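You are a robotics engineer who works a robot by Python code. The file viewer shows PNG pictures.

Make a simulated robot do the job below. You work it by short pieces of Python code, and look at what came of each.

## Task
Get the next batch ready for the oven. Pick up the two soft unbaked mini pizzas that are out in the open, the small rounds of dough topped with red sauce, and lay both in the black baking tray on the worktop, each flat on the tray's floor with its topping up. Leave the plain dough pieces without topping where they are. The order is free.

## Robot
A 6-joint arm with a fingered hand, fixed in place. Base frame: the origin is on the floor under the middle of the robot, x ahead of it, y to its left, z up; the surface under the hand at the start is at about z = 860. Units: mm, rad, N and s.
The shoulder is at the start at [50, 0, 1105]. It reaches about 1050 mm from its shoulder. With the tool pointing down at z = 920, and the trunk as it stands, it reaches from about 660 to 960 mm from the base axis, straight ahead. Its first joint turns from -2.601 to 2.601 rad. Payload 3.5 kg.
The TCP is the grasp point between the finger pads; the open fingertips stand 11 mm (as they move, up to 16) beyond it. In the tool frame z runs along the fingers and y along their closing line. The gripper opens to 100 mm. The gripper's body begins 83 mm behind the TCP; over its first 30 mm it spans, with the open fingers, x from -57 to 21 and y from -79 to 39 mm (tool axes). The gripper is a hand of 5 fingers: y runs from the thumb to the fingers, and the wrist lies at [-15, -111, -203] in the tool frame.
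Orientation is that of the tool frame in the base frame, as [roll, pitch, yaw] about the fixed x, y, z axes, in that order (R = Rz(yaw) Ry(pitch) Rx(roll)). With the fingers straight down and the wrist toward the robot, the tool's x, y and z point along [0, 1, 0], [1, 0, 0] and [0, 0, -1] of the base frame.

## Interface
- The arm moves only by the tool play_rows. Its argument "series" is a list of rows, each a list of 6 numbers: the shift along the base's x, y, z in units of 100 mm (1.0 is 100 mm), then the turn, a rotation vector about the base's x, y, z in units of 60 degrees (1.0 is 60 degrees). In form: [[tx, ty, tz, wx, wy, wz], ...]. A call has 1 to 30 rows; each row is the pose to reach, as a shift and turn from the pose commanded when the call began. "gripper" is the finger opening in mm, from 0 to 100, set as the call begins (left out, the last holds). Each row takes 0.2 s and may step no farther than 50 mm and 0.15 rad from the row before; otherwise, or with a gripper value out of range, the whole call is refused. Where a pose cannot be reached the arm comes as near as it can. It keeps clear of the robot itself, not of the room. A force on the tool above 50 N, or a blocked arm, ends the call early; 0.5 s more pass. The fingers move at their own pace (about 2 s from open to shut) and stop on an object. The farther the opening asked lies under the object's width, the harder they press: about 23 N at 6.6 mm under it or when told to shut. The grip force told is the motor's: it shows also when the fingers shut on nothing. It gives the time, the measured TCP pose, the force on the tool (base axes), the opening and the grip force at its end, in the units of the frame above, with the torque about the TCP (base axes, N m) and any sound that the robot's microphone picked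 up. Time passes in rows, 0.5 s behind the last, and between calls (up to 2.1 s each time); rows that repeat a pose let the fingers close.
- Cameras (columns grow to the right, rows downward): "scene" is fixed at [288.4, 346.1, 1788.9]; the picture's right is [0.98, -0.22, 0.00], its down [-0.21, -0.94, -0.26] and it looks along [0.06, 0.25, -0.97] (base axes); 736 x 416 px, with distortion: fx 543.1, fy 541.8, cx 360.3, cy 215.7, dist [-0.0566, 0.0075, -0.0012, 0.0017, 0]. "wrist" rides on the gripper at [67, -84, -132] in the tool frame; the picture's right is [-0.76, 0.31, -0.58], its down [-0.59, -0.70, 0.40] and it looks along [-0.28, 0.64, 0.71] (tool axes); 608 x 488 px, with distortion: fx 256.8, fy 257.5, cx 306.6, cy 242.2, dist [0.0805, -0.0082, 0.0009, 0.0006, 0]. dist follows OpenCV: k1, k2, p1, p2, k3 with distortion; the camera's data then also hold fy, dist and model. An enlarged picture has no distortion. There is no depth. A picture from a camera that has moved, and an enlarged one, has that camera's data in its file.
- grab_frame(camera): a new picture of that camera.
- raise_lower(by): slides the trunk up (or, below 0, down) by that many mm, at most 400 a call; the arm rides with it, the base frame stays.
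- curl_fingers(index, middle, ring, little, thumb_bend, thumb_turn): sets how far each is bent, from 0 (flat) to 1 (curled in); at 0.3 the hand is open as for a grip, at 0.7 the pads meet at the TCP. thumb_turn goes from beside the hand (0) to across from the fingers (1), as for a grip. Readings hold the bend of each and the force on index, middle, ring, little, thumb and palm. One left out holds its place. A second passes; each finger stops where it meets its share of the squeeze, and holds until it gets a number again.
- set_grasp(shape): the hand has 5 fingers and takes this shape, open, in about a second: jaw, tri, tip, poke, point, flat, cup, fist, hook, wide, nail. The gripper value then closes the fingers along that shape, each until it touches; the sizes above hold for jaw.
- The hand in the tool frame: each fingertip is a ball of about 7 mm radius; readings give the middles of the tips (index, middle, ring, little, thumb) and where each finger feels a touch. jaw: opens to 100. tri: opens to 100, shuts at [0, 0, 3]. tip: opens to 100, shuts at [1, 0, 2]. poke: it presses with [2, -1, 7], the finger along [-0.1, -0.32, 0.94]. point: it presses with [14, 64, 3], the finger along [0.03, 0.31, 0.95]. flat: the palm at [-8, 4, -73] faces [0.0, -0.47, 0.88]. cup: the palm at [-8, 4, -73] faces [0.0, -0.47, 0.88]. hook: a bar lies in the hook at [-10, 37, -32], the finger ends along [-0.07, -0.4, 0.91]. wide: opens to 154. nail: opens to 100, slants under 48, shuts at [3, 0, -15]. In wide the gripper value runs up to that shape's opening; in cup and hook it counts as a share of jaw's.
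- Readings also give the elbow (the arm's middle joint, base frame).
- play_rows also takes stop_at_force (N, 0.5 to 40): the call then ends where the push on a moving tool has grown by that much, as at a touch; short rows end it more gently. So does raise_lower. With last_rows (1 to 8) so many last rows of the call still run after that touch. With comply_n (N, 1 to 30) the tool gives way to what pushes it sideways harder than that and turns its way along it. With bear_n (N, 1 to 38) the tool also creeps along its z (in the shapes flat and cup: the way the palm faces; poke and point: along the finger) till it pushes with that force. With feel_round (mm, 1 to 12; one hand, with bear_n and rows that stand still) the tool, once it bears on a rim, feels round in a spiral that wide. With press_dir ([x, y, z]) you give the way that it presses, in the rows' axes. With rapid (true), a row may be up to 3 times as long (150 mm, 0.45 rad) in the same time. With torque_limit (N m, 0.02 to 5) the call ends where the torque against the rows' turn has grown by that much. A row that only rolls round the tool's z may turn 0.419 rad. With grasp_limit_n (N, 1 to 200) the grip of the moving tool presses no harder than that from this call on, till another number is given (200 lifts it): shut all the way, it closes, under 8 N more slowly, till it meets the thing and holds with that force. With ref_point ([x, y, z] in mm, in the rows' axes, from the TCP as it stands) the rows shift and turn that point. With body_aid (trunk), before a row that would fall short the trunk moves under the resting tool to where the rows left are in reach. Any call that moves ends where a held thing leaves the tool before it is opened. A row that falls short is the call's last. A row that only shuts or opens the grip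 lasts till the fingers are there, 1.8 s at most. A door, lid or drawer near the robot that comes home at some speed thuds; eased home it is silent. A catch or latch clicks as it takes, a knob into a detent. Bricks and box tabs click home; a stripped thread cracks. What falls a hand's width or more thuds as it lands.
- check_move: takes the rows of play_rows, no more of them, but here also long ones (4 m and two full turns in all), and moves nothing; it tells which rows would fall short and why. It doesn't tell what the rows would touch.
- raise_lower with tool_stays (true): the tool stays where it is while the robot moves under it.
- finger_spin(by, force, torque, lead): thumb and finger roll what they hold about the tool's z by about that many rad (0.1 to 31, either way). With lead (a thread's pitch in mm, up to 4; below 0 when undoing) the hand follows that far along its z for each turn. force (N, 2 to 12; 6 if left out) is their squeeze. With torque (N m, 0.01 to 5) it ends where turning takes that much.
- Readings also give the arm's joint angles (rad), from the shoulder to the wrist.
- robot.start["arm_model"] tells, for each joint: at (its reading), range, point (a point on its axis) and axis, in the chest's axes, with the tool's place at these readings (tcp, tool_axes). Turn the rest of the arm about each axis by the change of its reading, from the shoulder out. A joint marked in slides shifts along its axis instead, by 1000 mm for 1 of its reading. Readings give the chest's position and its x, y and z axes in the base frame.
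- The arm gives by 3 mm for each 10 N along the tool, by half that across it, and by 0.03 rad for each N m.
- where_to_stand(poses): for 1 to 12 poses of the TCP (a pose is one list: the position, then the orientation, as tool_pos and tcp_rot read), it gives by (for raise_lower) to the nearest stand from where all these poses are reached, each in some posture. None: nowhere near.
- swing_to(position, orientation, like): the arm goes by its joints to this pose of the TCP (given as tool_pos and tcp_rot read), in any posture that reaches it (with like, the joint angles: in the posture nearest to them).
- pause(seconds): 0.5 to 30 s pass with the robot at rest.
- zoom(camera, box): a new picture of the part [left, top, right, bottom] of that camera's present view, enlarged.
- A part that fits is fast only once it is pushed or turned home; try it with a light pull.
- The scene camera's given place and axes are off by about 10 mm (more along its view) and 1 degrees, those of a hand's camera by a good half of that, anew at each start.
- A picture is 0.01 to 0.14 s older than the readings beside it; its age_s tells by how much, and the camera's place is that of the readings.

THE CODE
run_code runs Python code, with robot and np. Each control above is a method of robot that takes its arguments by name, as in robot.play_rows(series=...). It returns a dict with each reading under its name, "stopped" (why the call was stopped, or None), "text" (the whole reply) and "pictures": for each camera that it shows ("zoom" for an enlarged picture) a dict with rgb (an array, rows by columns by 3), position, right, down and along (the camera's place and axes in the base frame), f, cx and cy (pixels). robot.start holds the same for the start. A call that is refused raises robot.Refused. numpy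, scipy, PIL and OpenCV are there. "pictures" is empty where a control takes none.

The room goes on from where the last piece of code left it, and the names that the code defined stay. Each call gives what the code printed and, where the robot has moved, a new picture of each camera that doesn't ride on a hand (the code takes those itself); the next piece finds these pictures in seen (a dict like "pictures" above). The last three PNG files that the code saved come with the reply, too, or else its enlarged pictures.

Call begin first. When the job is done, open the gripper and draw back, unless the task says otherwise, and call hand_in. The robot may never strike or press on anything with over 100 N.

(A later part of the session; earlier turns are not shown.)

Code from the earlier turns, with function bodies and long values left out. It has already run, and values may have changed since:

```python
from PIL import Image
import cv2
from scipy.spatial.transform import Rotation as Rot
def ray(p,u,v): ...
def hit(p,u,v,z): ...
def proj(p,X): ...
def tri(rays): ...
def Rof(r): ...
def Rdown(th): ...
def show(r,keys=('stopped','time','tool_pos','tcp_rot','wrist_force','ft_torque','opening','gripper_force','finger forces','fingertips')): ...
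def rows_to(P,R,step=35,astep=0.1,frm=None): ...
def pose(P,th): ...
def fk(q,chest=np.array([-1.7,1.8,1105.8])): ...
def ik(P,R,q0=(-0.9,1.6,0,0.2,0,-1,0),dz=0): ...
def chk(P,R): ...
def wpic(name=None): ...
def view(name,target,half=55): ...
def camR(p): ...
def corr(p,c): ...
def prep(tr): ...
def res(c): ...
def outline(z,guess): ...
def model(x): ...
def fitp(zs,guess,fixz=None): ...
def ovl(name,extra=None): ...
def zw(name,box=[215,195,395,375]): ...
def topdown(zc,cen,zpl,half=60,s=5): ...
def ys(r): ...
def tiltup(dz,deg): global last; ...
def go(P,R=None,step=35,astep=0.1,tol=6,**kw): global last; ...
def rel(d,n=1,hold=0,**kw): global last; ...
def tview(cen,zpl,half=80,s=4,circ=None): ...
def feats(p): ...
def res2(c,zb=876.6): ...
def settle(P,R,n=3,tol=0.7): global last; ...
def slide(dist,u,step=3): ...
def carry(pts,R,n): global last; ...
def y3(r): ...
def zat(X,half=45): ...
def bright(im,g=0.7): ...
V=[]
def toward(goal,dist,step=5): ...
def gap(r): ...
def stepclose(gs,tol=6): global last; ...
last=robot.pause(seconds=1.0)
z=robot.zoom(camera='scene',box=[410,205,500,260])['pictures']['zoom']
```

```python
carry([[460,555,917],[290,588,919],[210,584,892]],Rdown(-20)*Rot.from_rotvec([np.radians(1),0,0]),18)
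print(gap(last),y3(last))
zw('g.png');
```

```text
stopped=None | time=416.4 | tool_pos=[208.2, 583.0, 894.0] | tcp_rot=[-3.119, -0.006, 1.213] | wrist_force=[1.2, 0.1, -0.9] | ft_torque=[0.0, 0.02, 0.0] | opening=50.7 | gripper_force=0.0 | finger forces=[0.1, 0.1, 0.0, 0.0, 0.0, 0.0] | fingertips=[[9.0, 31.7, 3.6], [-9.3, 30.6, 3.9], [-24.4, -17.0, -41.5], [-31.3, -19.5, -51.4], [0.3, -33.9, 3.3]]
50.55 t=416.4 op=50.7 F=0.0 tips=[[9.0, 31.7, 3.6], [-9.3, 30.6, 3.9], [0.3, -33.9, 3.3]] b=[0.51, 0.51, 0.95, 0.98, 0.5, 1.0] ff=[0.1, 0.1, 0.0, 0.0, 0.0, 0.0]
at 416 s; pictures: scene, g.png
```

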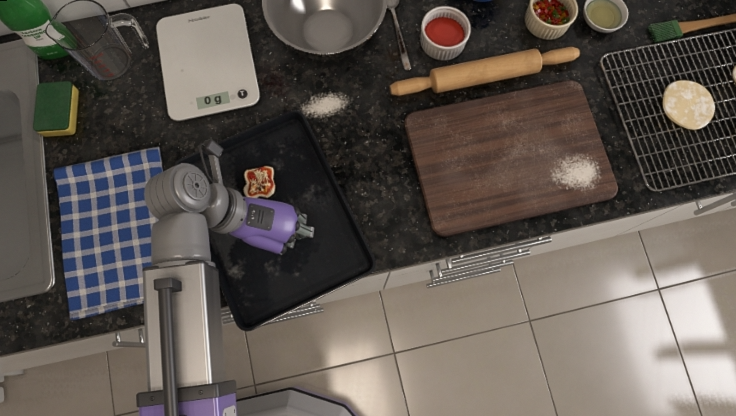

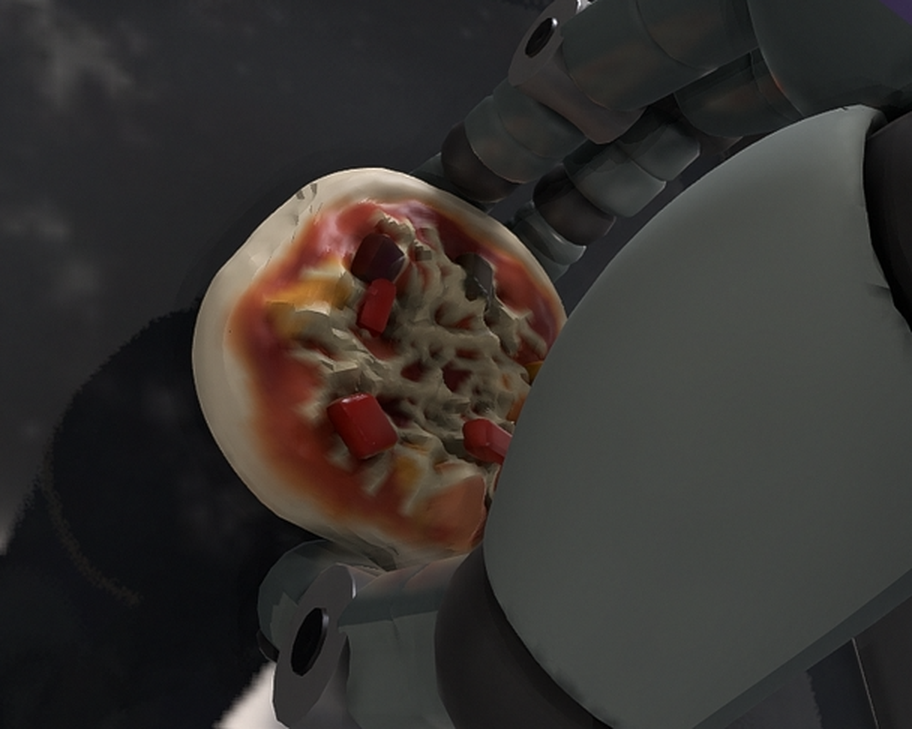

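```python
rel([0,0,-14],3,0,stop_at_force=3)
rel([0,0,-10],8,0,stop_at_force=2.2)
zt=last['tool_pos'][2]
if last['stopped']: rel([0,0,1],1,0)
for g in (57,64,72,88): rel([0,0,0],1,0,gripper=g,grasp_limit_n=4)
zw('g.png')
rel([0,0,50],5,0)
last=robot.pause(seconds=1)
a,_=tview((208,583),868,60,5)
Image.fromarray(bright(a)).save('m.png')
```

```text
None [208.7, 582.5, 878.5] [-3.12, -0.004, 1.215] F [0.5, 0.8, 0.2] op 50.7 0.0 [0.0, 0.0, 0.0, 0.0, 0.0, 0.1] None 
stopped in row 6: the force on the tool changed by as much as was asked; the commanded pose now lies on the row's line, as far along as the tool got [209.6, 582.5, 875.3] [-3.121, -0.006, 1.215] F [0.3, 0.5, 0.0] op 50.7 0.3 [0.0, 0.8, 0.0, 0.0, 0.0, 0.0] [None, [-13.3, 33.0, 12.0], None, None, None] 
None [210.4, 582.5, 877.2] [-3.12, -0.006, 1.216] F [0.4, -1.3, -0.1] op 50.7 0.0 [0.0, 0.1, 0.0, 0.1, 0.0, 0.0] None 
None [210.4, 582.6, 877.1] [-3.12, -0.006, 1.216] F [0.0, 0.2, 0.0] op 56.4 0.2 [0.0, 0.0, 0.0, 0.0, 0.0, 0.1] None 
None [210.3, 582.6, 877.2] [-3.12, -0.006, 1.216] F [-0.5, 0.4, 0.2] op 63.1 0.2 [0.1, 0.0, 0.0, 0.1, 0.1, 0.0] None 
None [210.3, 582.6, 877.2] [-3.12, -0.006, 1.216] F [-0.7, 1.1, 0.0] op 71.2 0.1 [0.0, 0.1, 0.0, 0.1, 0.1, 0.0] None 
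None [210.3, 582.6, 877.2] [-3.12, -0.006, 1.216] F [-0.4, 0.3, 0.8] op 88.4 0.0 [0.0, 0.0, 0.0, 0.0, 0.0, 0.0] None 
None [209.9, 582.4, 925.6] [-3.12, -0.006, 1.213] F [0.5, -0.8, 0.5] op 88.5 0.1 [0.0, 0.0, 0.0, 0.2, 0.0, 0.0] None
at 425 s; pictures: scene, g.png, m.png
```

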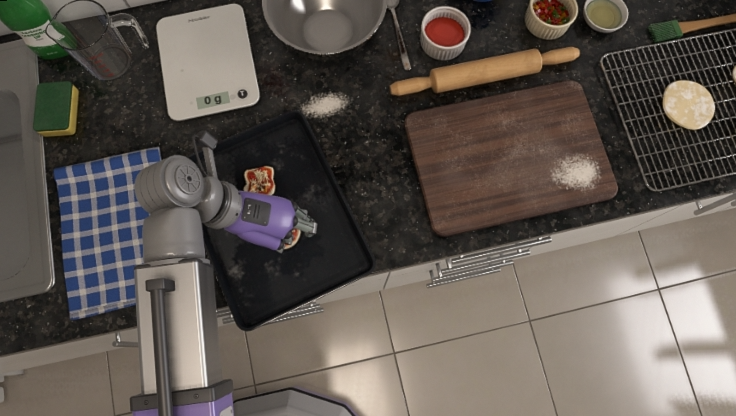

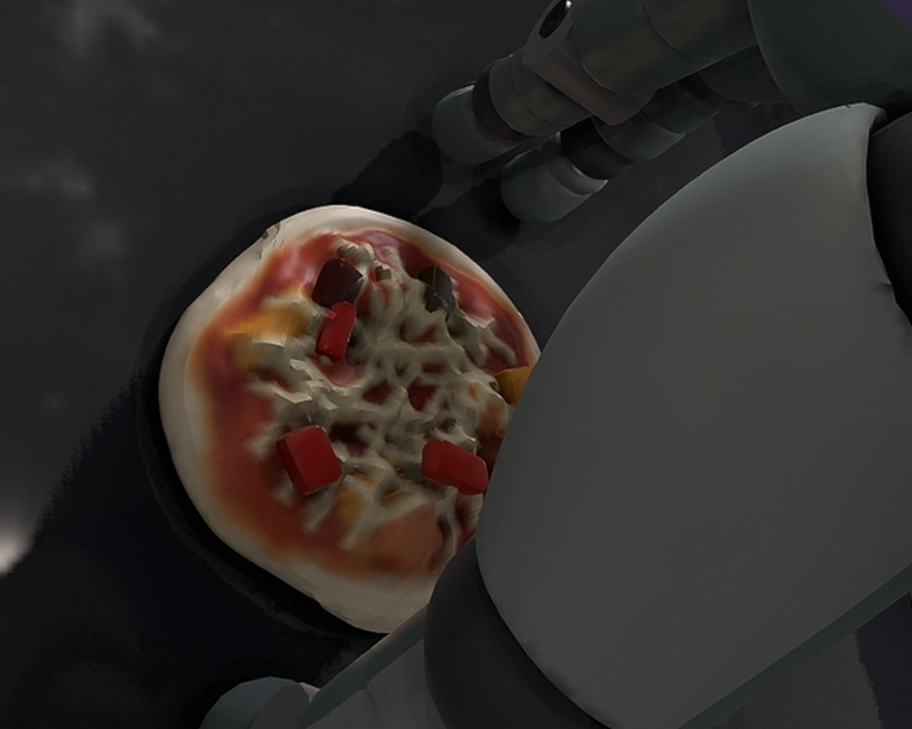

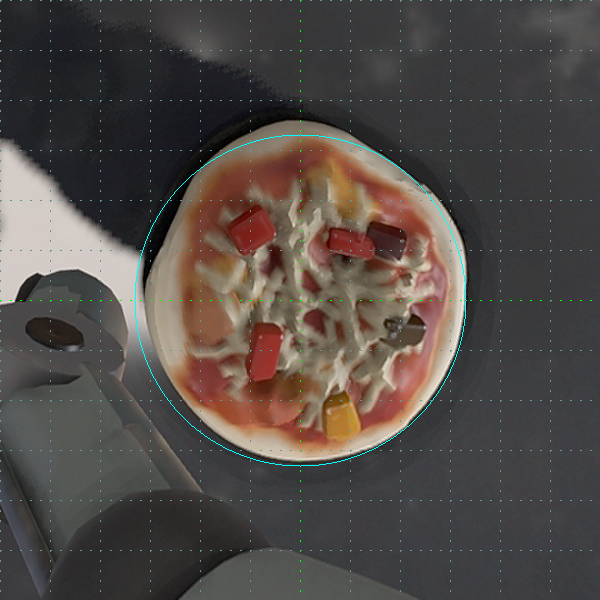

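```python
from scipy.ndimage import uniform_filter
def sweep(Vs,cen,half=42,s=3,zs=np.arange(860,892,0.5)):
    g=np.arange(-half*s,half*s)/s;Xg,Yg=np.meshgrid(cen[0]+g,cen[1]-g);cost=[];cols=[]
    for z in zs:
        ims=[]
        for v in Vs:
            uv=proj(v,np.c_[Xg.ravel(),Yg.ravel(),np.full(Xg.size,z)]).reshape(*Xg.shape,2).astype(np.float32)
            im=cv2.remap(v['rgb'],uv[...,0],uv[...,1],cv2.INTER_LINEAR).astype(np.float32);ims.append(im)
        ims=np.array(ims);f=np.log(ims+20);f=np.stack([f[...,0]-f[...,1],f[...,0]-f[...,2],0.3*f[...,0]],-1)
        cost.append(uniform_filter(f.var(0).sum(-1),17));cols.append(ims.mean(0))
    k=np.argmin(cost,0);H=zs[k];cols=np.array(cols)
    return H,np.take_along_axis(cols,k[None,...,None],0)[0].astype(np.uint8)
def hshow(H,col):
    hm=cv2.applyColorMap(np.clip((H-862.6)/25*255,0,255).astype(np.uint8),cv2.COLORMAP_JET)[...,::-1].copy();hm[col[...,0]<70]=0
    hm=cv2.resize(hm,None,fx=2.2,fy=2.2);c=cv2.resize(bright(col),None,fx=2.2,fy=2.2)
    for i in range(15,H.shape[0],24):
        for j in range(15,H.shape[1],24):
            if col[i,j,0]>70: cv2.putText(c,'%d'%round(H[i,j]-862.6),(int(j*2.2)-8,int(i*2.2)+5),0,0.55,(0,0,255),2)
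    return np.hstack([c,hm])
H,col=sweep(V,(188,677));Image.fromarray(hshow(H,col)).save('h.png')
go([215,600,960],Rdown(20))
go([300,600,935],Rdown(100))
go([330,590,925],Rdown(135));last=robot.pause(seconds=0.5)
Image.fromarray(bright(zat([198,630,868],85)['rgb'])).resize((1216,972),Image.LANCZOS).save('s.png')
```

```text
stopped=None | time=426.5 | tool_pos=[216.3, 600.0, 962.6] | tcp_rot=[-3.14, 0.0, 1.924] | wrist_force=[0.1, -0.7, 0.3] | opening=88.5 | gripper_force=0.1
stopped=None | time=429.8 | tool_pos=[299.6, 599.6, 933.0] | tcp_rot=[-3.142, 0.001, -2.966] | wrist_force=[0.3, -0.6, 0.2] | opening=88.0 | gripper_force=0.1
stopped=None | time=431.8 | tool_pos=[329.7, 590.5, 925.3] | tcp_rot=[-3.141, -0.003, -2.357] | wrist_force=[1.1, -0.2, 0.5] | opening=88.0 | gripper_force=0.0
at 432 s; pictures: scene, h.png, s.png
```

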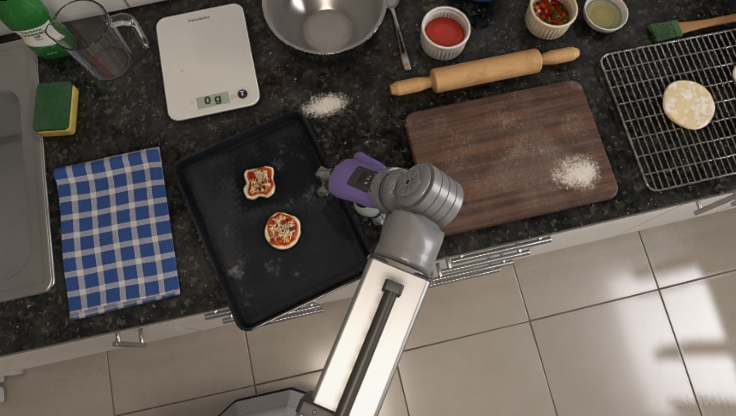

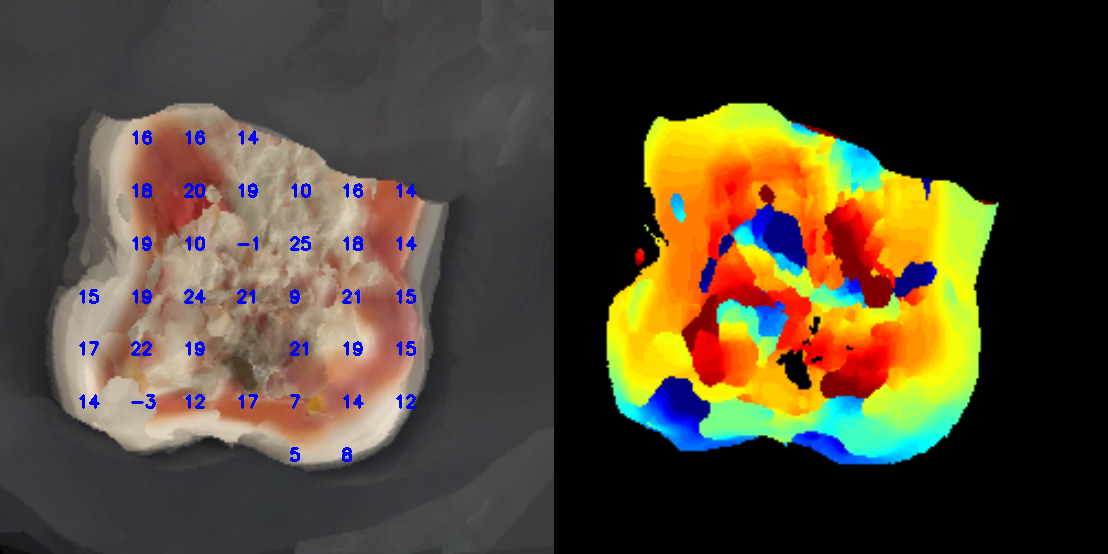

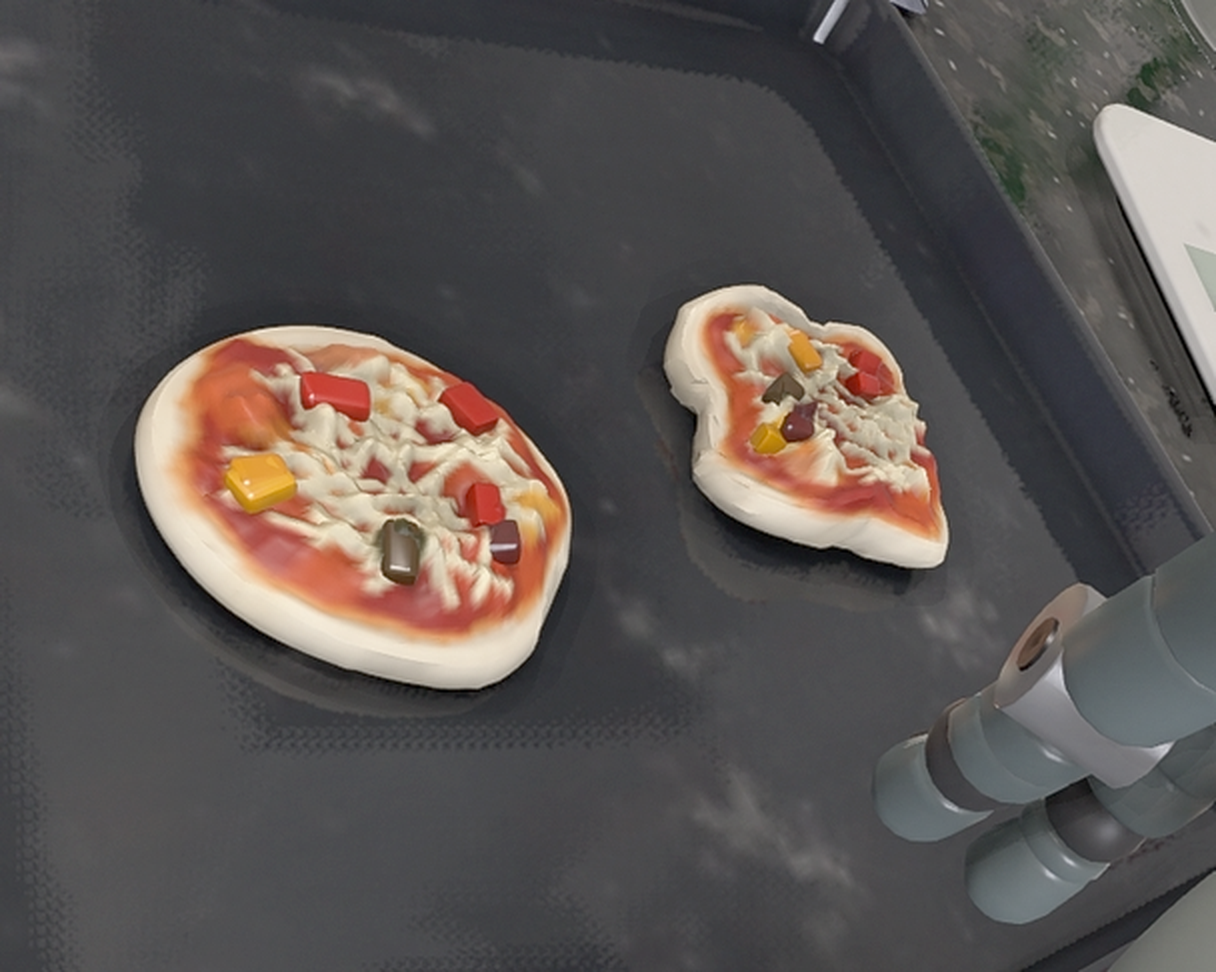

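```python
go([330,600,1000],Rdown(100))
go([400,600,1010],Rdown(60))
last=robot.set_grasp(shape='flat');last=robot.pause(seconds=1);print(last['text'])
wpic('w.png')
z=robot.zoom(camera='scene',box=[320,110,520,250])['pictures']['zoom'];Image.fromarray(bright(z['rgb'])).save('z0.png')
```

```text
stopped=None | time=434.6 | tool_pos=[330.0, 601.0, 998.9] | tcp_rot=[3.139, 0.001, -2.964] | wrist_force=[0.7, -0.3, -0.5] | opening=88.0 | gripper_force=0.0
stopped=None | time=436.7 | tool_pos=[399.4, 599.3, 1010.5] | tcp_rot=[3.139, -0.002, 2.619] | wrist_force=[-0.2, -0.4, 1.1] | opening=88.0 | gripper_force=0.1
time: 438.6
tool_pos: [399.3, 599.2, 1010.5]
tcp_rot: [-3.141, -0.002, 2.61]
wrist_force: [0.1, 0.5, -0.4]
mean force: [0.02, -0.4, -0.21]
ft_torque: [-0.02, 0.01, 0.0]
opening: 93.5
gripper_force: 0.1
shape: flat
bend: [0.01, 0.0, 0.01, 0.0, 0.7, 0.0]
finger forces: [0.0, 0.1, 0.0, 0.0, 0.1, 0.0]
fingertips: [[12.1, 91.0, -27.0], [-11.5, 102.4, -22.5], [-32.4, 92.6, -27.0], [-53.3, 73.6, -38.0], [40.1, 55.6, -44.5]]
joint angles: [-1.016, 1.758, 0.0, 0.11, 0.017, -1.108, -0.026]
elbow: [305.1, 407.8, 1194.9]
trunk travel left (down, up): [-600.0, 110.0]
chest position: [-0.2, 2.1, 1104.7]
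chest axes: [[1.0, 0.0, -0.0002], [0.0, 1.0, -0.0019], [0.0002, 0.0019, 1.0]]
at 439 s; pictures: scene, w.png, z0.png
```

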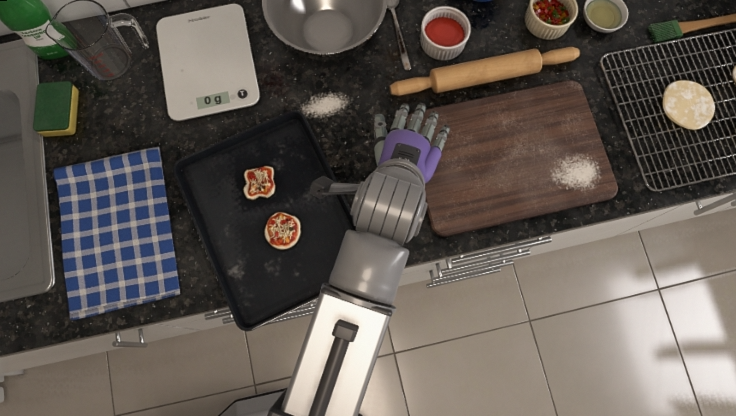

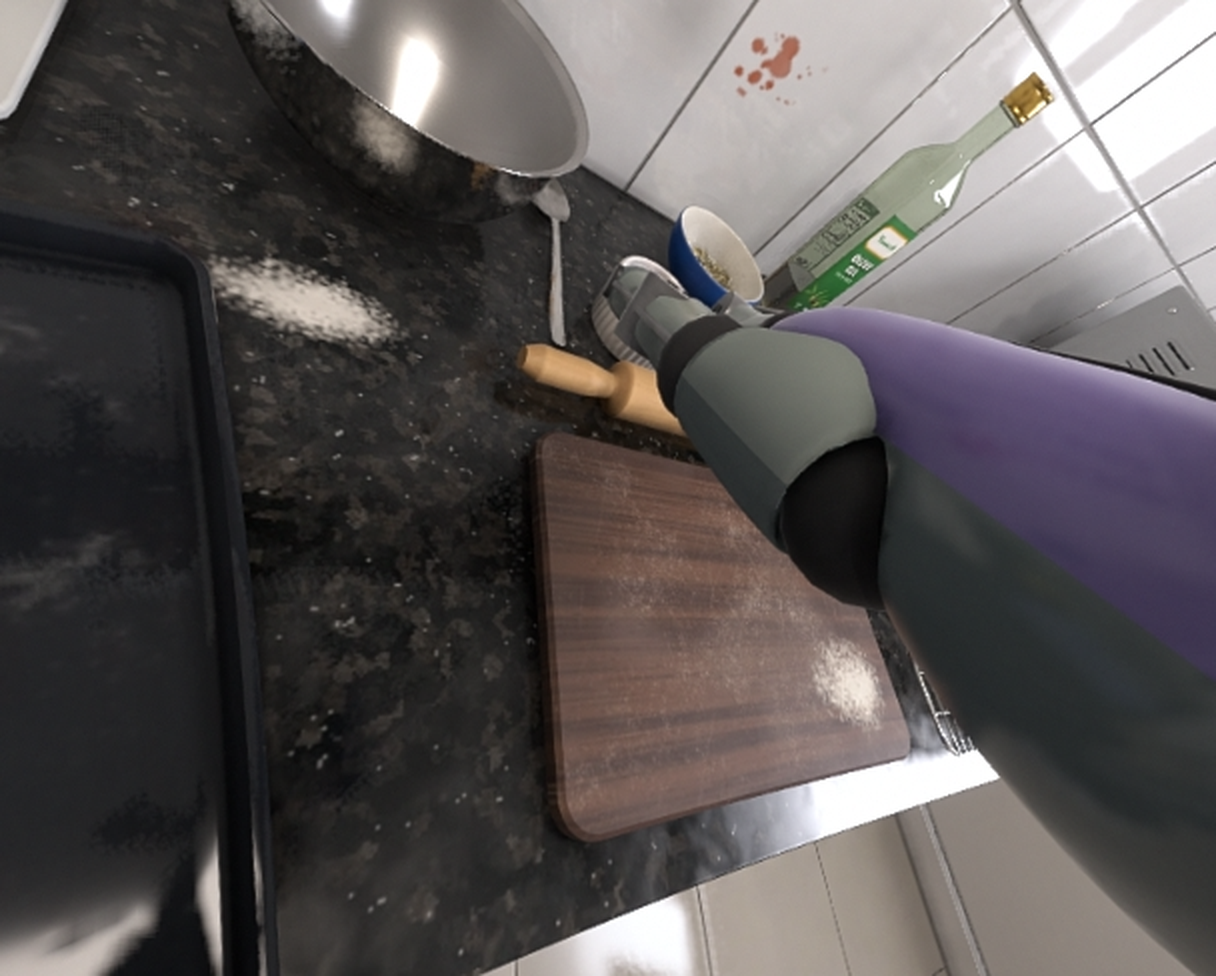

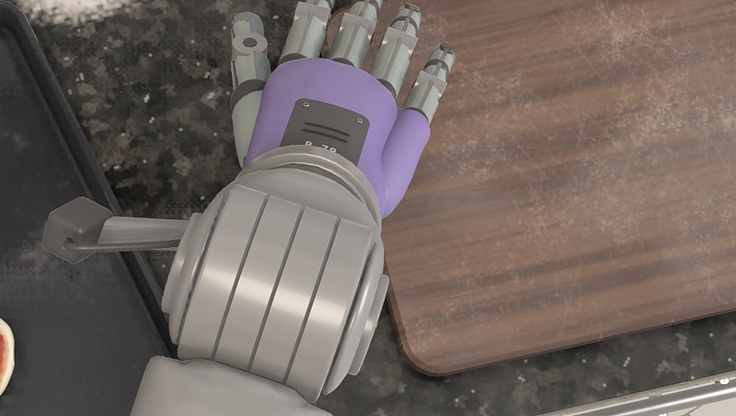

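```python
last=robot.play_rows(series=[[0]*6],grasp_limit_n=20)
for i in range(3): last=robot.curl_fingers(index=.92,middle=.92,ring=.92,little=.92)
last=robot.pause(seconds=1);print(last['fingertips'],last['bend'],last['finger forces'])
go([590,630,960],Rdown(50))
go([590,630,900],Rdown(50),step=15)
zw('g0.png',[230,150,450,350])
rel([0,0,-56],28,0,stop_at_force=3)
for i in range(2): rel([0,0,-0.8],1,1)
zw('g.png',[230,150,450,350]);wpic('w.png')
rel([0,0,8],2,0);
```

```text
[[4.8, -18.7, -24.9], [-8.8, -17.8, -29.7], [-23.6, -21.0, -35.4], [-37.2, -19.7, -38.6], [40.9, 55.9, -44.9]] [0.9, 0.91, 0.92, 0.92, 0.7, 0.1] [0.0, 0.0, 0.0, 0.0, 0.0, 0.1]
stopped=None | time=446.3 | tool_pos=[592.0, 629.3, 960.0] | tcp_rot=[-3.135, 0.002, 2.449] | wrist_force=[0.7, 0.4, -1.6] | opening=68.7 | gripper_force=0.0
stopped=None | time=447.7 | tool_pos=[587.9, 631.9, 899.0] | tcp_rot=[3.141, -0.002, 2.448] | wrist_force=[-0.1, 0.2, 0.3] | opening=68.7 | gripper_force=0.0
stopped in row 26: the force on the tool changed by as much as was asked; the commanded pose now lies on the row's line, as far along as the tool got [586.9, 631.5, 853.3] [3.141, -0.002, 2.448] F [0.6, 1.1, 4.3] op 70.7 2.3 [3.9, 0.8, 0.1, 0.0, 0.1, 0.0] [[1.7, -19.8, -24.5], [-5.6, -2.9, -26.2], None, None, None] 
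None [587.9, 631.4, 853.1] [-3.141, 0.0, 2.441] F [-0.7, 0.6, 4.1] op 70.5 1.9 [0.0, 4.5, 0.1, 0.0, 0.0, 0.0] [None, [-7.5, -4.9, -24.0], None, None, None] 
None [588.1, 631.6, 853.0] [3.14, -0.001, 2.44] F [0.8, 1.2, 2.9] op 69.7 1.8 [0.1, 3.2, 0.1, 0.0, 0.0, 0.0] [None, [-9.0, -3.1, -24.7], None, None, None] 
None [586.8, 630.9, 859.1] [-3.141, -0.003, 2.44] F [0.0, 0.2, 0.2] op 69.7 0.1 [0.1, 0.0, 0.0, 0.1, 0.0, 0.0] None
at 456 s; pictures: scene, g0.png, g.png, w.png
```

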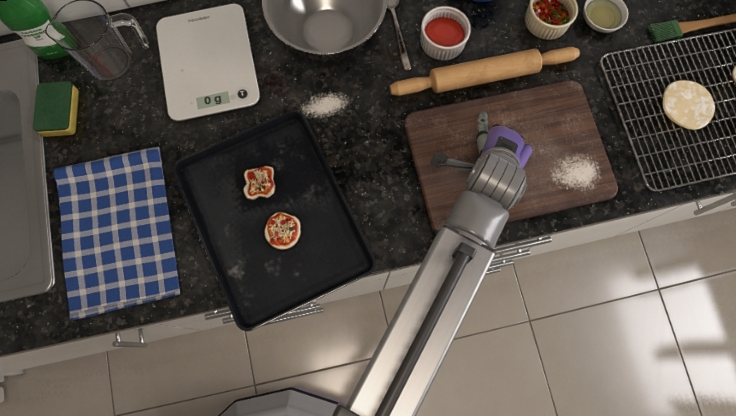

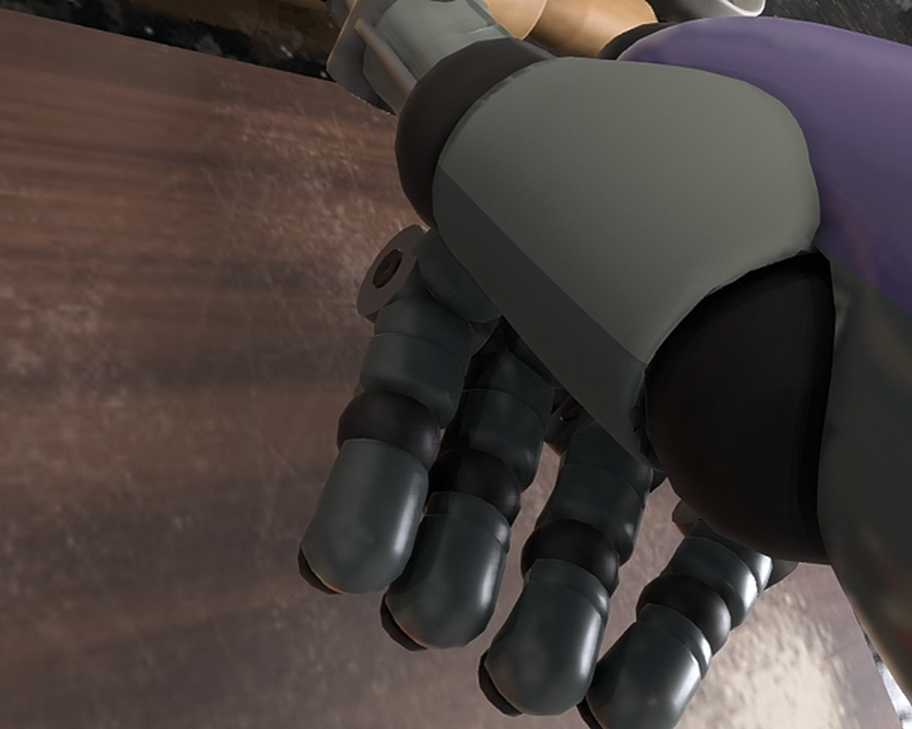

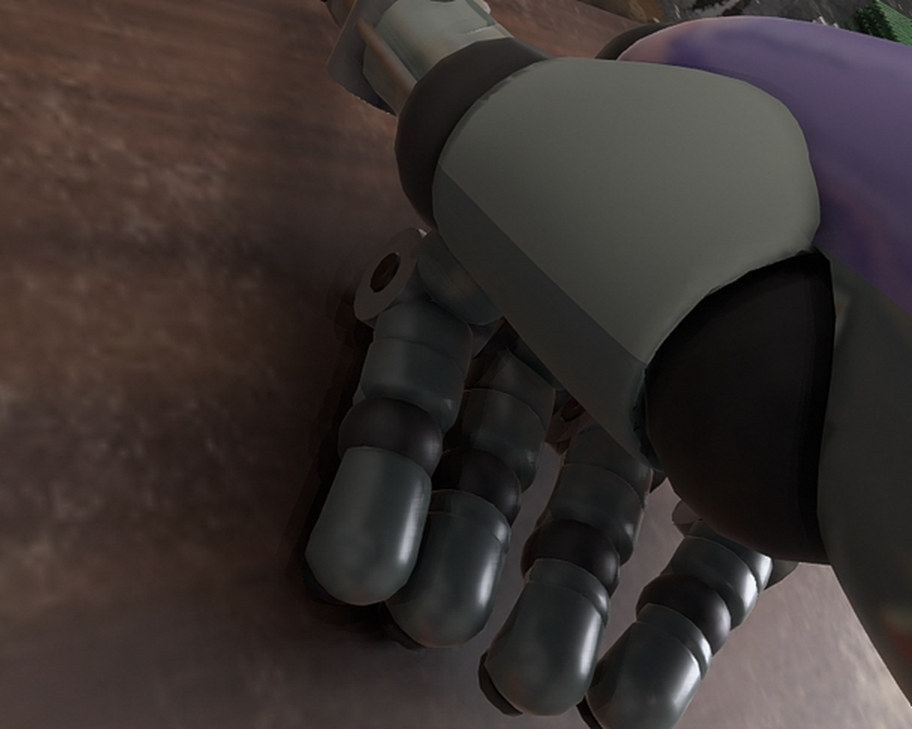

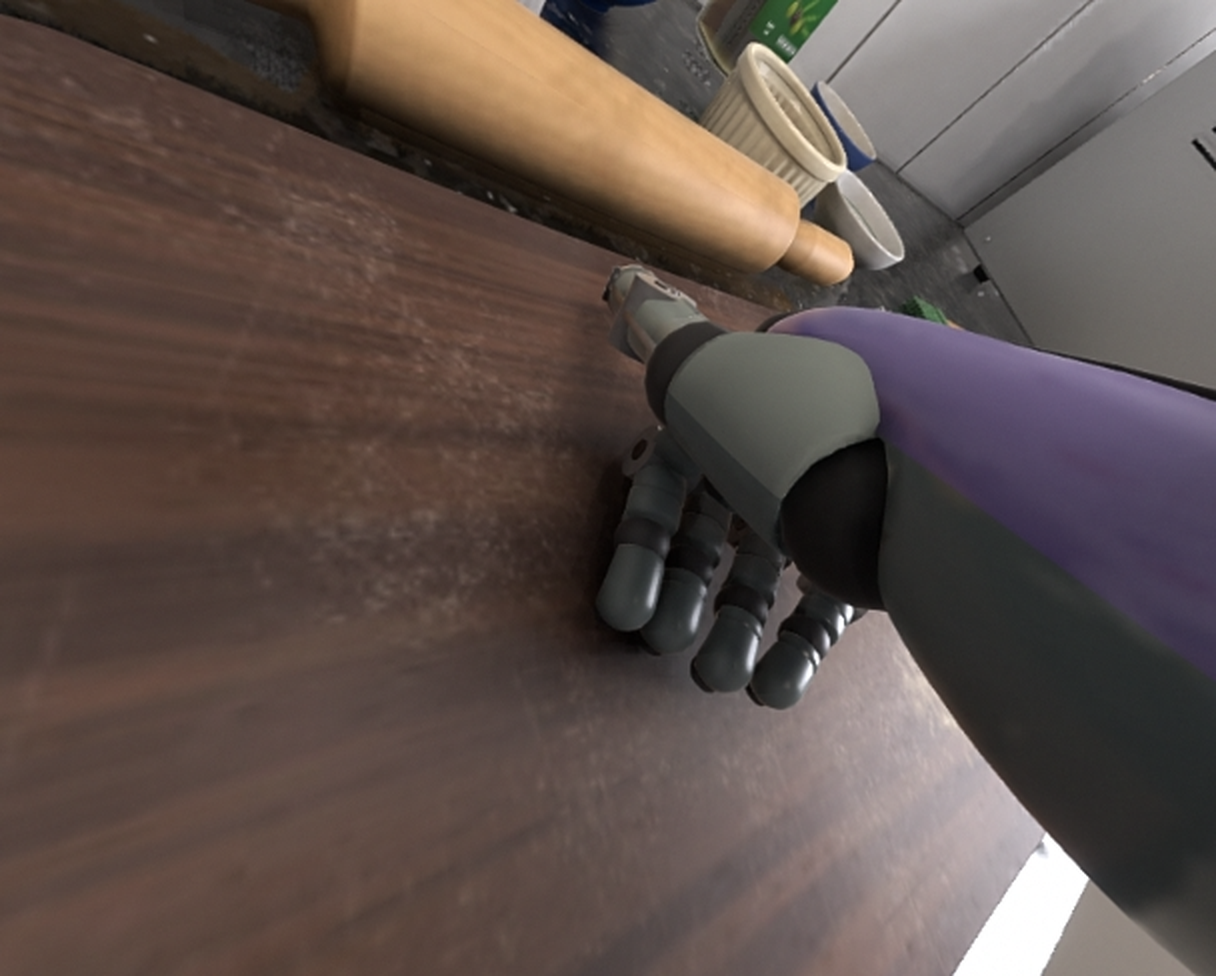

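```python
def Rpat(th): return Rdown(th)*Rot.from_rotvec([0,np.radians(10),0])
print(last['fingertips'],last['bend'])
go([590,630,868],Rpat(50))
rel([0,0,-24],20,0,stop_at_force=3)
for i in range(3): rel([0,0,-0.8],1,1)
print(last['fingertips']);zc_touch=last['tool_pos'][2]
rel([0,0,10],2,0);print(last['fingertips'])
go([590,630,950],Rpat(50))
```

```text
[[3.9, -19.9, -29.7], [-9.8, -16.5, -30.3], [-23.6, -21.0, -35.4], [-37.2, -19.7, -38.6], [40.9, 55.9, -44.9]] [0.92, 0.92, 0.92, 0.92, 0.7, 0.1]
stopped=None | time=457.3 | tool_pos=[591.6, 629.8, 868.3] | tcp_rot=[3.136, -0.171, 2.45] | wrist_force=[0.0, -0.2, 0.0] | opening=69.7 | gripper_force=0.1
stopped in row 14: the force on the tool changed by as much as was asked; the commanded pose now lies on the row's line, as far along as the tool got [591.2, 629.7, 855.7] [3.136, -0.169, 2.451] F [-1.0, 1.0, 3.0] op 69.7 1.8 [0.0, 3.7, 0.0, 0.0, 0.0, 0.0] [None, [-10.4, -18.0, -25.1], None, None, None] 
None [590.7, 629.9, 855.5] [3.136, -0.169, 2.451] F [1.5, 0.8, 2.6] op 69.7 1.5 [0.1, 3.2, 0.0, 0.0, 0.0, 0.0] [None, [-9.2, -2.2, -24.4], None, None, None] 
None [590.5, 630.5, 854.9] [3.135, -0.17, 2.449] F [0.2, 0.8, 3.7] op 69.7 2.3 [0.0, 4.4, 0.1, 0.0, 0.0, 0.0] [None, [-10.9, 2.1, -23.5], None, None, None] 
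None [589.9, 629.4, 854.2] [3.133, -0.17, 2.45] F [-3.2, -0.8, 5.1] op 69.9 2.8 [0.0, 5.4, 0.0, 0.0, 0.0, 0.1] [None, [-11.0, 24.7, -23.4], None, None, None] 
[[3.0, -19.0, -30.3], [-9.5, -18.0, -31.8], [-23.6, -21.0, -35.4], [-37.2, -19.7, -38.6], [40.9, 55.9, -44.9]]
None [592.8, 629.3, 862.5] [3.137, -0.171, 2.451] F [0.0, -0.6, 0.0] op 69.9 0.0 [0.0, 0.0, 0.1, 0.0, 0.0, 0.0] None 
[[4.7, -19.1, -29.7], [-9.5, -18.6, -30.5], [-23.6, -21.0, -35.4], [-37.2, -19.7, -38.6], [40.9, 55.9, -44.9]]
stopped=None | time=465.5 | tool_pos=[589.6, 632.9, 951.7] | tcp_rot=[3.139, -0.17, 2.44] | wrist_force=[-0.4, -0.1, 0.2] | opening=69.9 | gripper_force=0.0
at 466 s; pictures: scene
```

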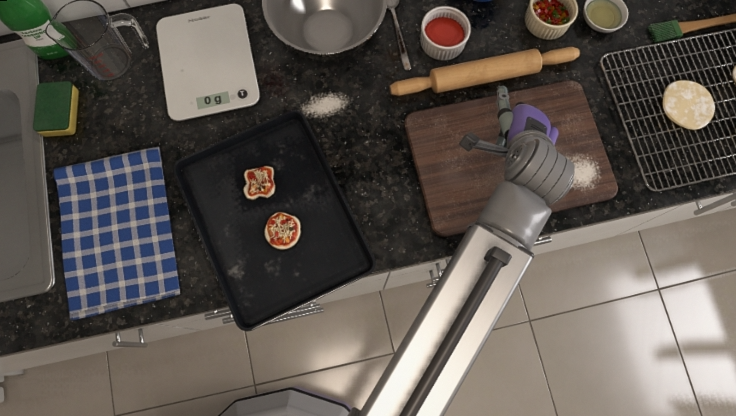

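```python
FL=862.6
def padpos(c,h,R):
    o=R.apply([-11,2,-24]);return np.array([c[0]-o[0],c[1]-o[1],FL+h-20.3])
def pat(c,th,h,dwell=1.0):
    global last
    R=Rpat(th)
    go(padpos(c,45,R),R);go(padpos(c,24,R),R,step=8);settle(padpos(c,23,R),R,n=2,tol=1.0)
    f0=robot.pause(seconds=0.6)['mean force']
    dz=padpos(c,h,R)[2]-last['tool_pos'][2]
    rel([0,0,dz],int(np.ceil(-dz/1.2)),0,stop_at_force=14)
    last=robot.pause(seconds=dwell)
    print('gap to floor %.1f'%(last['tool_pos'][2]+20.3-FL),'force',np.array(last['mean force'])-f0,last['fingertips'][:4])
    z=robot.zoom(camera='wrist',box=[240,200,440,380])['pictures']['zoom']
    rel([0,0,6],3,0);rel([0,0,40],4,0)
    return z
cP=(184.5,677)
go([300,660,950],Rpat(70))
go(padpos(cP,90,Rpat(80)),Rpat(80))
z=pat(cP,80,13)
Image.fromarray(bright(z['rgb'])).resize((912,729)).save('g.png')
go([235,655,925],Rdown(85));last=robot.pause(seconds=1)
Image.fromarray(bright(zat([185,677,872],50)['rgb'])).resize((912,729),Image.LANCZOS).save('s.png')
```

```text
stopped=None | time=468.3 | tool_pos=[299.6, 659.5, 949.4] | tcp_rot=[-3.141, -0.177, 2.79] | wrist_force=[-0.5, -1.0, -1.3] | opening=69.9 | gripper_force=0.1
stopped=None | time=469.6 | tool_pos=[169.6, 674.6, 931.7] | tcp_rot=[-3.139, -0.17, 2.962] | wrist_force=[0.8, -0.7, -0.8] | opening=69.9 | gripper_force=0.1
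stopped=None | time=470.4 | tool_pos=[170.1, 678.5, 887.4] | tcp_rot=[3.138, -0.179, 2.974] | wrist_force=[-0.4, -0.5, 0.3] | opening=69.9 | gripper_force=0.3
stopped=None | time=471.4 | tool_pos=[167.8, 677.9, 864.9] | tcp_rot=[3.14, -0.179, 2.963] | wrist_force=[0.5, -0.7, -0.1] | opening=69.9 | gripper_force=0.0
settled [169.5, 679.1, 865.1] [3.141, -0.177, 2.965] [0.1, 0.0, 0.1, 0.1, 0.1, 0.1] 69.9
None [169.0, 680.5, 856.9] [3.141, -0.176, 2.965] F [0.1, 0.0, 3.6] op 69.9 0.0 [0.0, 0.1, 0.1, 0.1, 0.0, 0.0] None 
gap to floor 14.4 force [ 0.1  -0.16  2.85] [[4.7, -19.1, -29.7], [-10.7, -19.7, -31.9], [-24.2, -21.5, -36.2], [-37.2, -19.7, -38.6]]
stopped in row 3: the held thing left the tool; the commanded pose is now the measured one [167.6, 678.7, 857.6] [3.141, -0.177, 2.965] F [-0.8, 0.5, -0.5] op 69.9 0.0 [0.0, 0.1, 0.0, 0.0, 0.0, 0.1] None 
None [167.5, 679.0, 897.6] [3.141, -0.176, 2.965] F [-0.2, 0.1, 0.4] op 69.9 0.1 [0.1, 0.0, 0.0, 0.0, 0.0, 0.1] None 
stopped=None | time=479.3 | tool_pos=[235.0, 653.5, 925.3] | tcp_rot=[-3.139, 0.0, 3.057] | wrist_force=[-0.1, -1.1, 0.1] | opening=69.9 | gripper_force=0.1
at 480 s; pictures: scene, g.png, s.png
```

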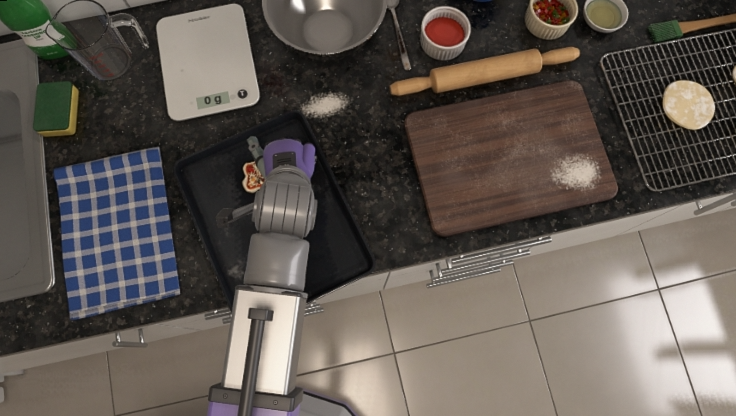

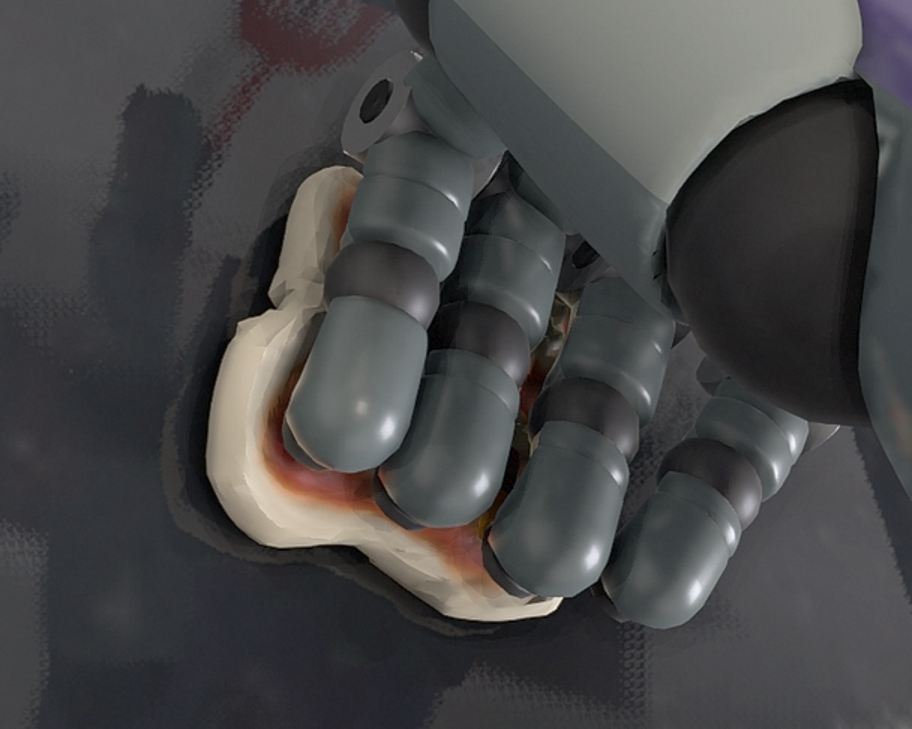

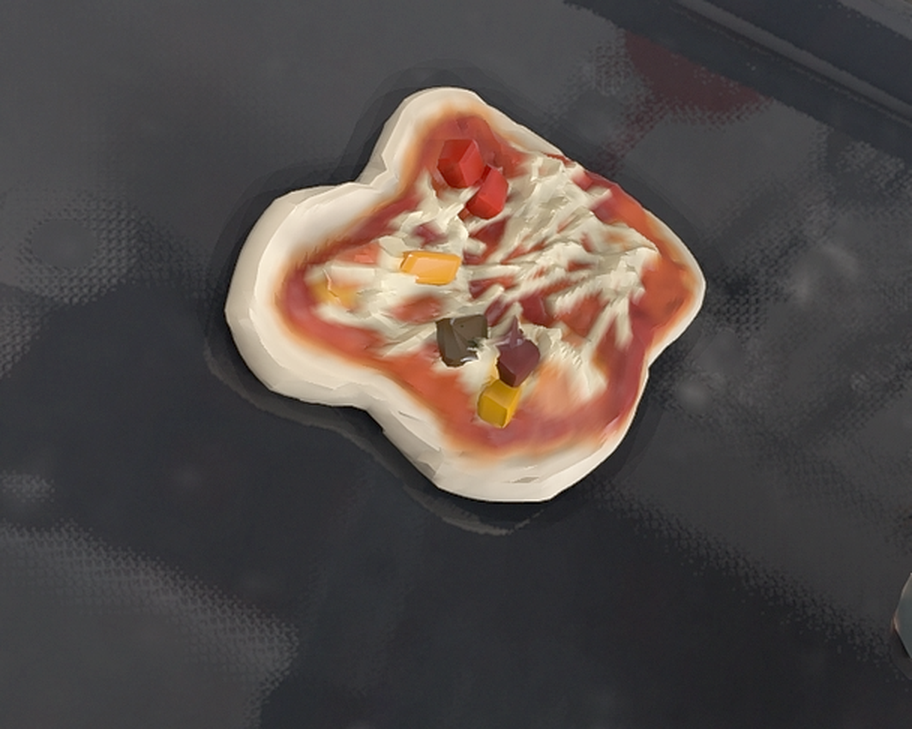

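```python
def inspect(c,tag='m.png'):
    global last
    Vs=[];tv=[]
    for d,th in [((-35,-25),30),((35,-25),80),((75,-20),125)]:
        go([c[0]+d[0],c[1]+d[1],925],Rdown(th));last=robot.pause(seconds=0.5);Vs.append(zat([*c,870],50))
    ims=[bright(topdown(v,c,871,45,5)) for v in Vs]
    top=np.hstack(ims);bot=np.hstack([cv2.resize(bright(v['rgb']),(450,360)) for v in Vs])
    Image.fromarray(np.vstack([top,bot])).save(tag);return Vs
V2=inspect((182,679))
go([320,620,950],Rdown(100))
z=robot.zoom(camera='scene',box=[190,150,350,260])['pictures']['zoom'];Image.fromarray(bright(z['rgb'])).save('z0.png')
```

```text
stopped=None | time=482.7 | tool_pos=[147.0, 656.3, 925.3] | tcp_rot=[3.137, 0.0, 2.09] | wrist_force=[0.7, 0.3, 0.6] | opening=69.9 | gripper_force=0.0
stopped=None | time=485.6 | tool_pos=[217.8, 653.9, 925.6] | tcp_rot=[3.137, -0.008, 2.965] | wrist_force=[0.6, -0.4, 0.0] | opening=69.9 | gripper_force=0.0
stopped=None | time=488.2 | tool_pos=[257.1, 658.5, 924.0] | tcp_rot=[3.141, 0.002, -2.527] | wrist_force=[-1.3, -0.7, 0.2] | opening=69.9 | gripper_force=0.0
stopped=None | time=490.1 | tool_pos=[319.9, 618.8, 951.0] | tcp_rot=[-3.142, -0.008, -2.968] | wrist_force=[-0.4, -0.3, -0.4] | opening=69.9 | gripper_force=0.1
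at 490 s; pictures: scene, m.png, z0.png
```

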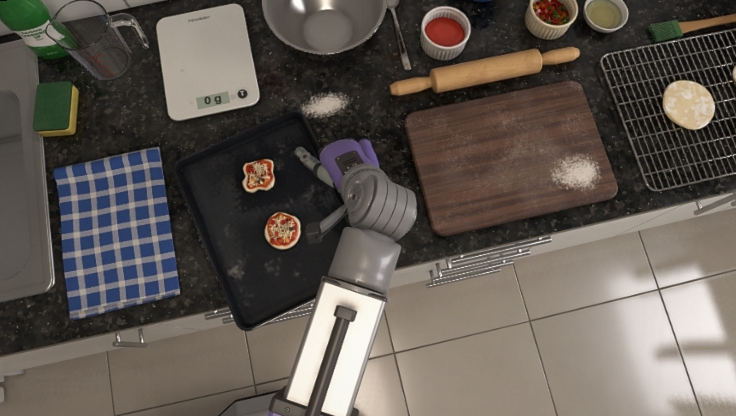

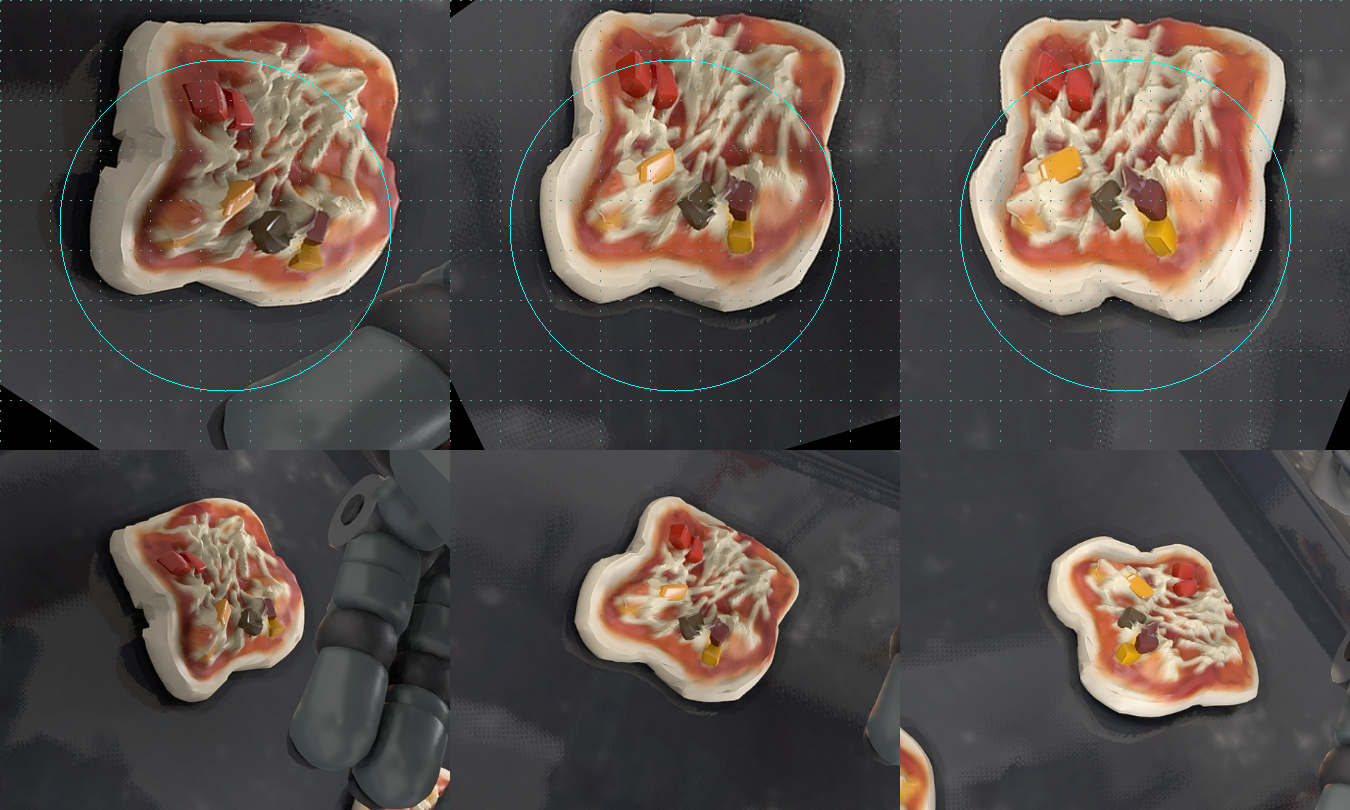

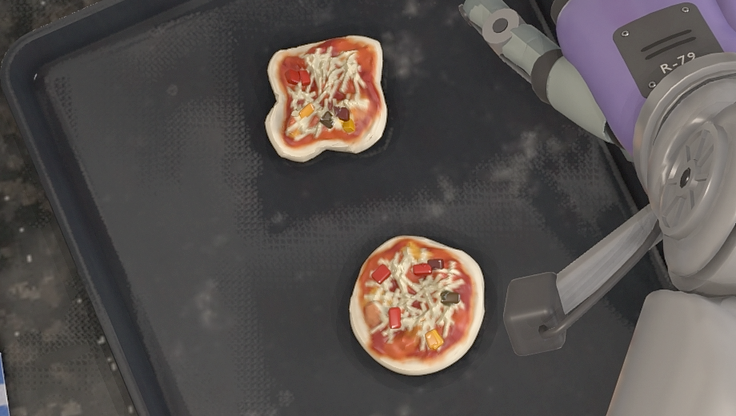

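```python
def pat(c,th,h,dwell=1.0,maxf=14):
    global last
    R=Rpat(th)
    go(padpos(c,42,R),R);go(padpos(c,25,R),R,step=8);settle(padpos(c,24,R),R,n=2,tol=1.0)
    z0=robot.zoom(camera='wrist',box=[240,200,440,380])['pictures']['zoom']
    f0=robot.pause(seconds=0.6)['mean force']
    dz=padpos(c,h,R)[2]-last['tool_pos'][2]
    rel([0,0,dz],int(np.ceil(-dz/1.5)),0,stop_at_force=maxf)
    last=robot.pause(seconds=dwell)
    print('gap to floor %.1f'%(last['tool_pos'][2]+20.3-FL),'force',np.array(last['mean force'])-f0,last['fingertips'][:4])
    z1=robot.zoom(camera='wrist',box=[240,200,440,380])['pictures']['zoom']
    rel([0,0,7],4,0);rel([0,0,padpos(c,25,R)[2]-last['tool_pos'][2]],4,0)
    last=robot.pause(seconds=0.5)
    z2=robot.zoom(camera='wrist',box=[240,200,440,380])['pictures']['zoom']
    return np.hstack([cv2.resize(bright(z['rgb']),(486,389)) for z in (z0,z1,z2)])
cP=(184.6,690)
go([230,680,950],Rpat(45))
go(padpos(cP,80,Rpat(0)),Rpat(0))
Image.fromarray(pat(cP,0,10.5)).save('g.png')
```

```text
stopped=None | time=492.5 | tool_pos=[228.8, 681.3, 948.1] | tcp_rot=[-3.141, -0.169, 2.355] | wrist_force=[-0.7, -0.7, 0.5] | opening=69.9 | gripper_force=0.0
stopped=None | time=494.5 | tool_pos=[183.2, 704.8, 923.3] | tcp_rot=[3.135, -0.174, 1.571] | wrist_force=[-0.3, -0.4, 0.2] | opening=69.9 | gripper_force=0.0
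stopped=None | time=495.3 | tool_pos=[182.8, 706.2, 884.6] | tcp_rot=[-3.136, -0.175, 1.57] | wrist_force=[0.3, -0.2, -1.0] | opening=69.9 | gripper_force=0.0
stopped=None | time=496.3 | tool_pos=[182.7, 704.0, 866.0] | tcp_rot=[-3.136, -0.175, 1.572] | wrist_force=[-0.1, -0.6, 0.2] | opening=69.9 | gripper_force=0.1
settled [182.7, 704.0, 866.0] [-3.136, -0.175, 1.572] [0.1, 0.0, 0.1, 0.0, 0.0, 0.1] 69.9
None [181.4, 703.9, 855.3] [3.14, -0.17, 1.573] F [-0.2, -0.8, 3.5] op 69.9 0.2 [0.0, 0.1, 0.1, 0.0, 0.0, 0.0] None 
gap to floor 12.8 force [0.5  0.11 3.3 ] [[4.7, -19.1, -29.7], [-10.7, -19.7, -31.9], [-23.9, -21.3, -35.0], [-37.2, -19.7, -38.6]]
None [183.5, 704.9, 860.2] [3.14, -0.17, 1.573] F [0.2, 0.2, -0.5] op 69.9 0.1 [0.1, 0.0, 0.1, 0.1, 0.1, 0.0] None 
None [183.4, 705.1, 866.5] [3.14, -0.17, 1.573] F [-0.3, 0.4, 0.2] op 69.9 0.1 [0.0, 0.0, 0.0, 0.0, 0.1, 0.1] None
at 503 s; pictures: scene, g.png
```

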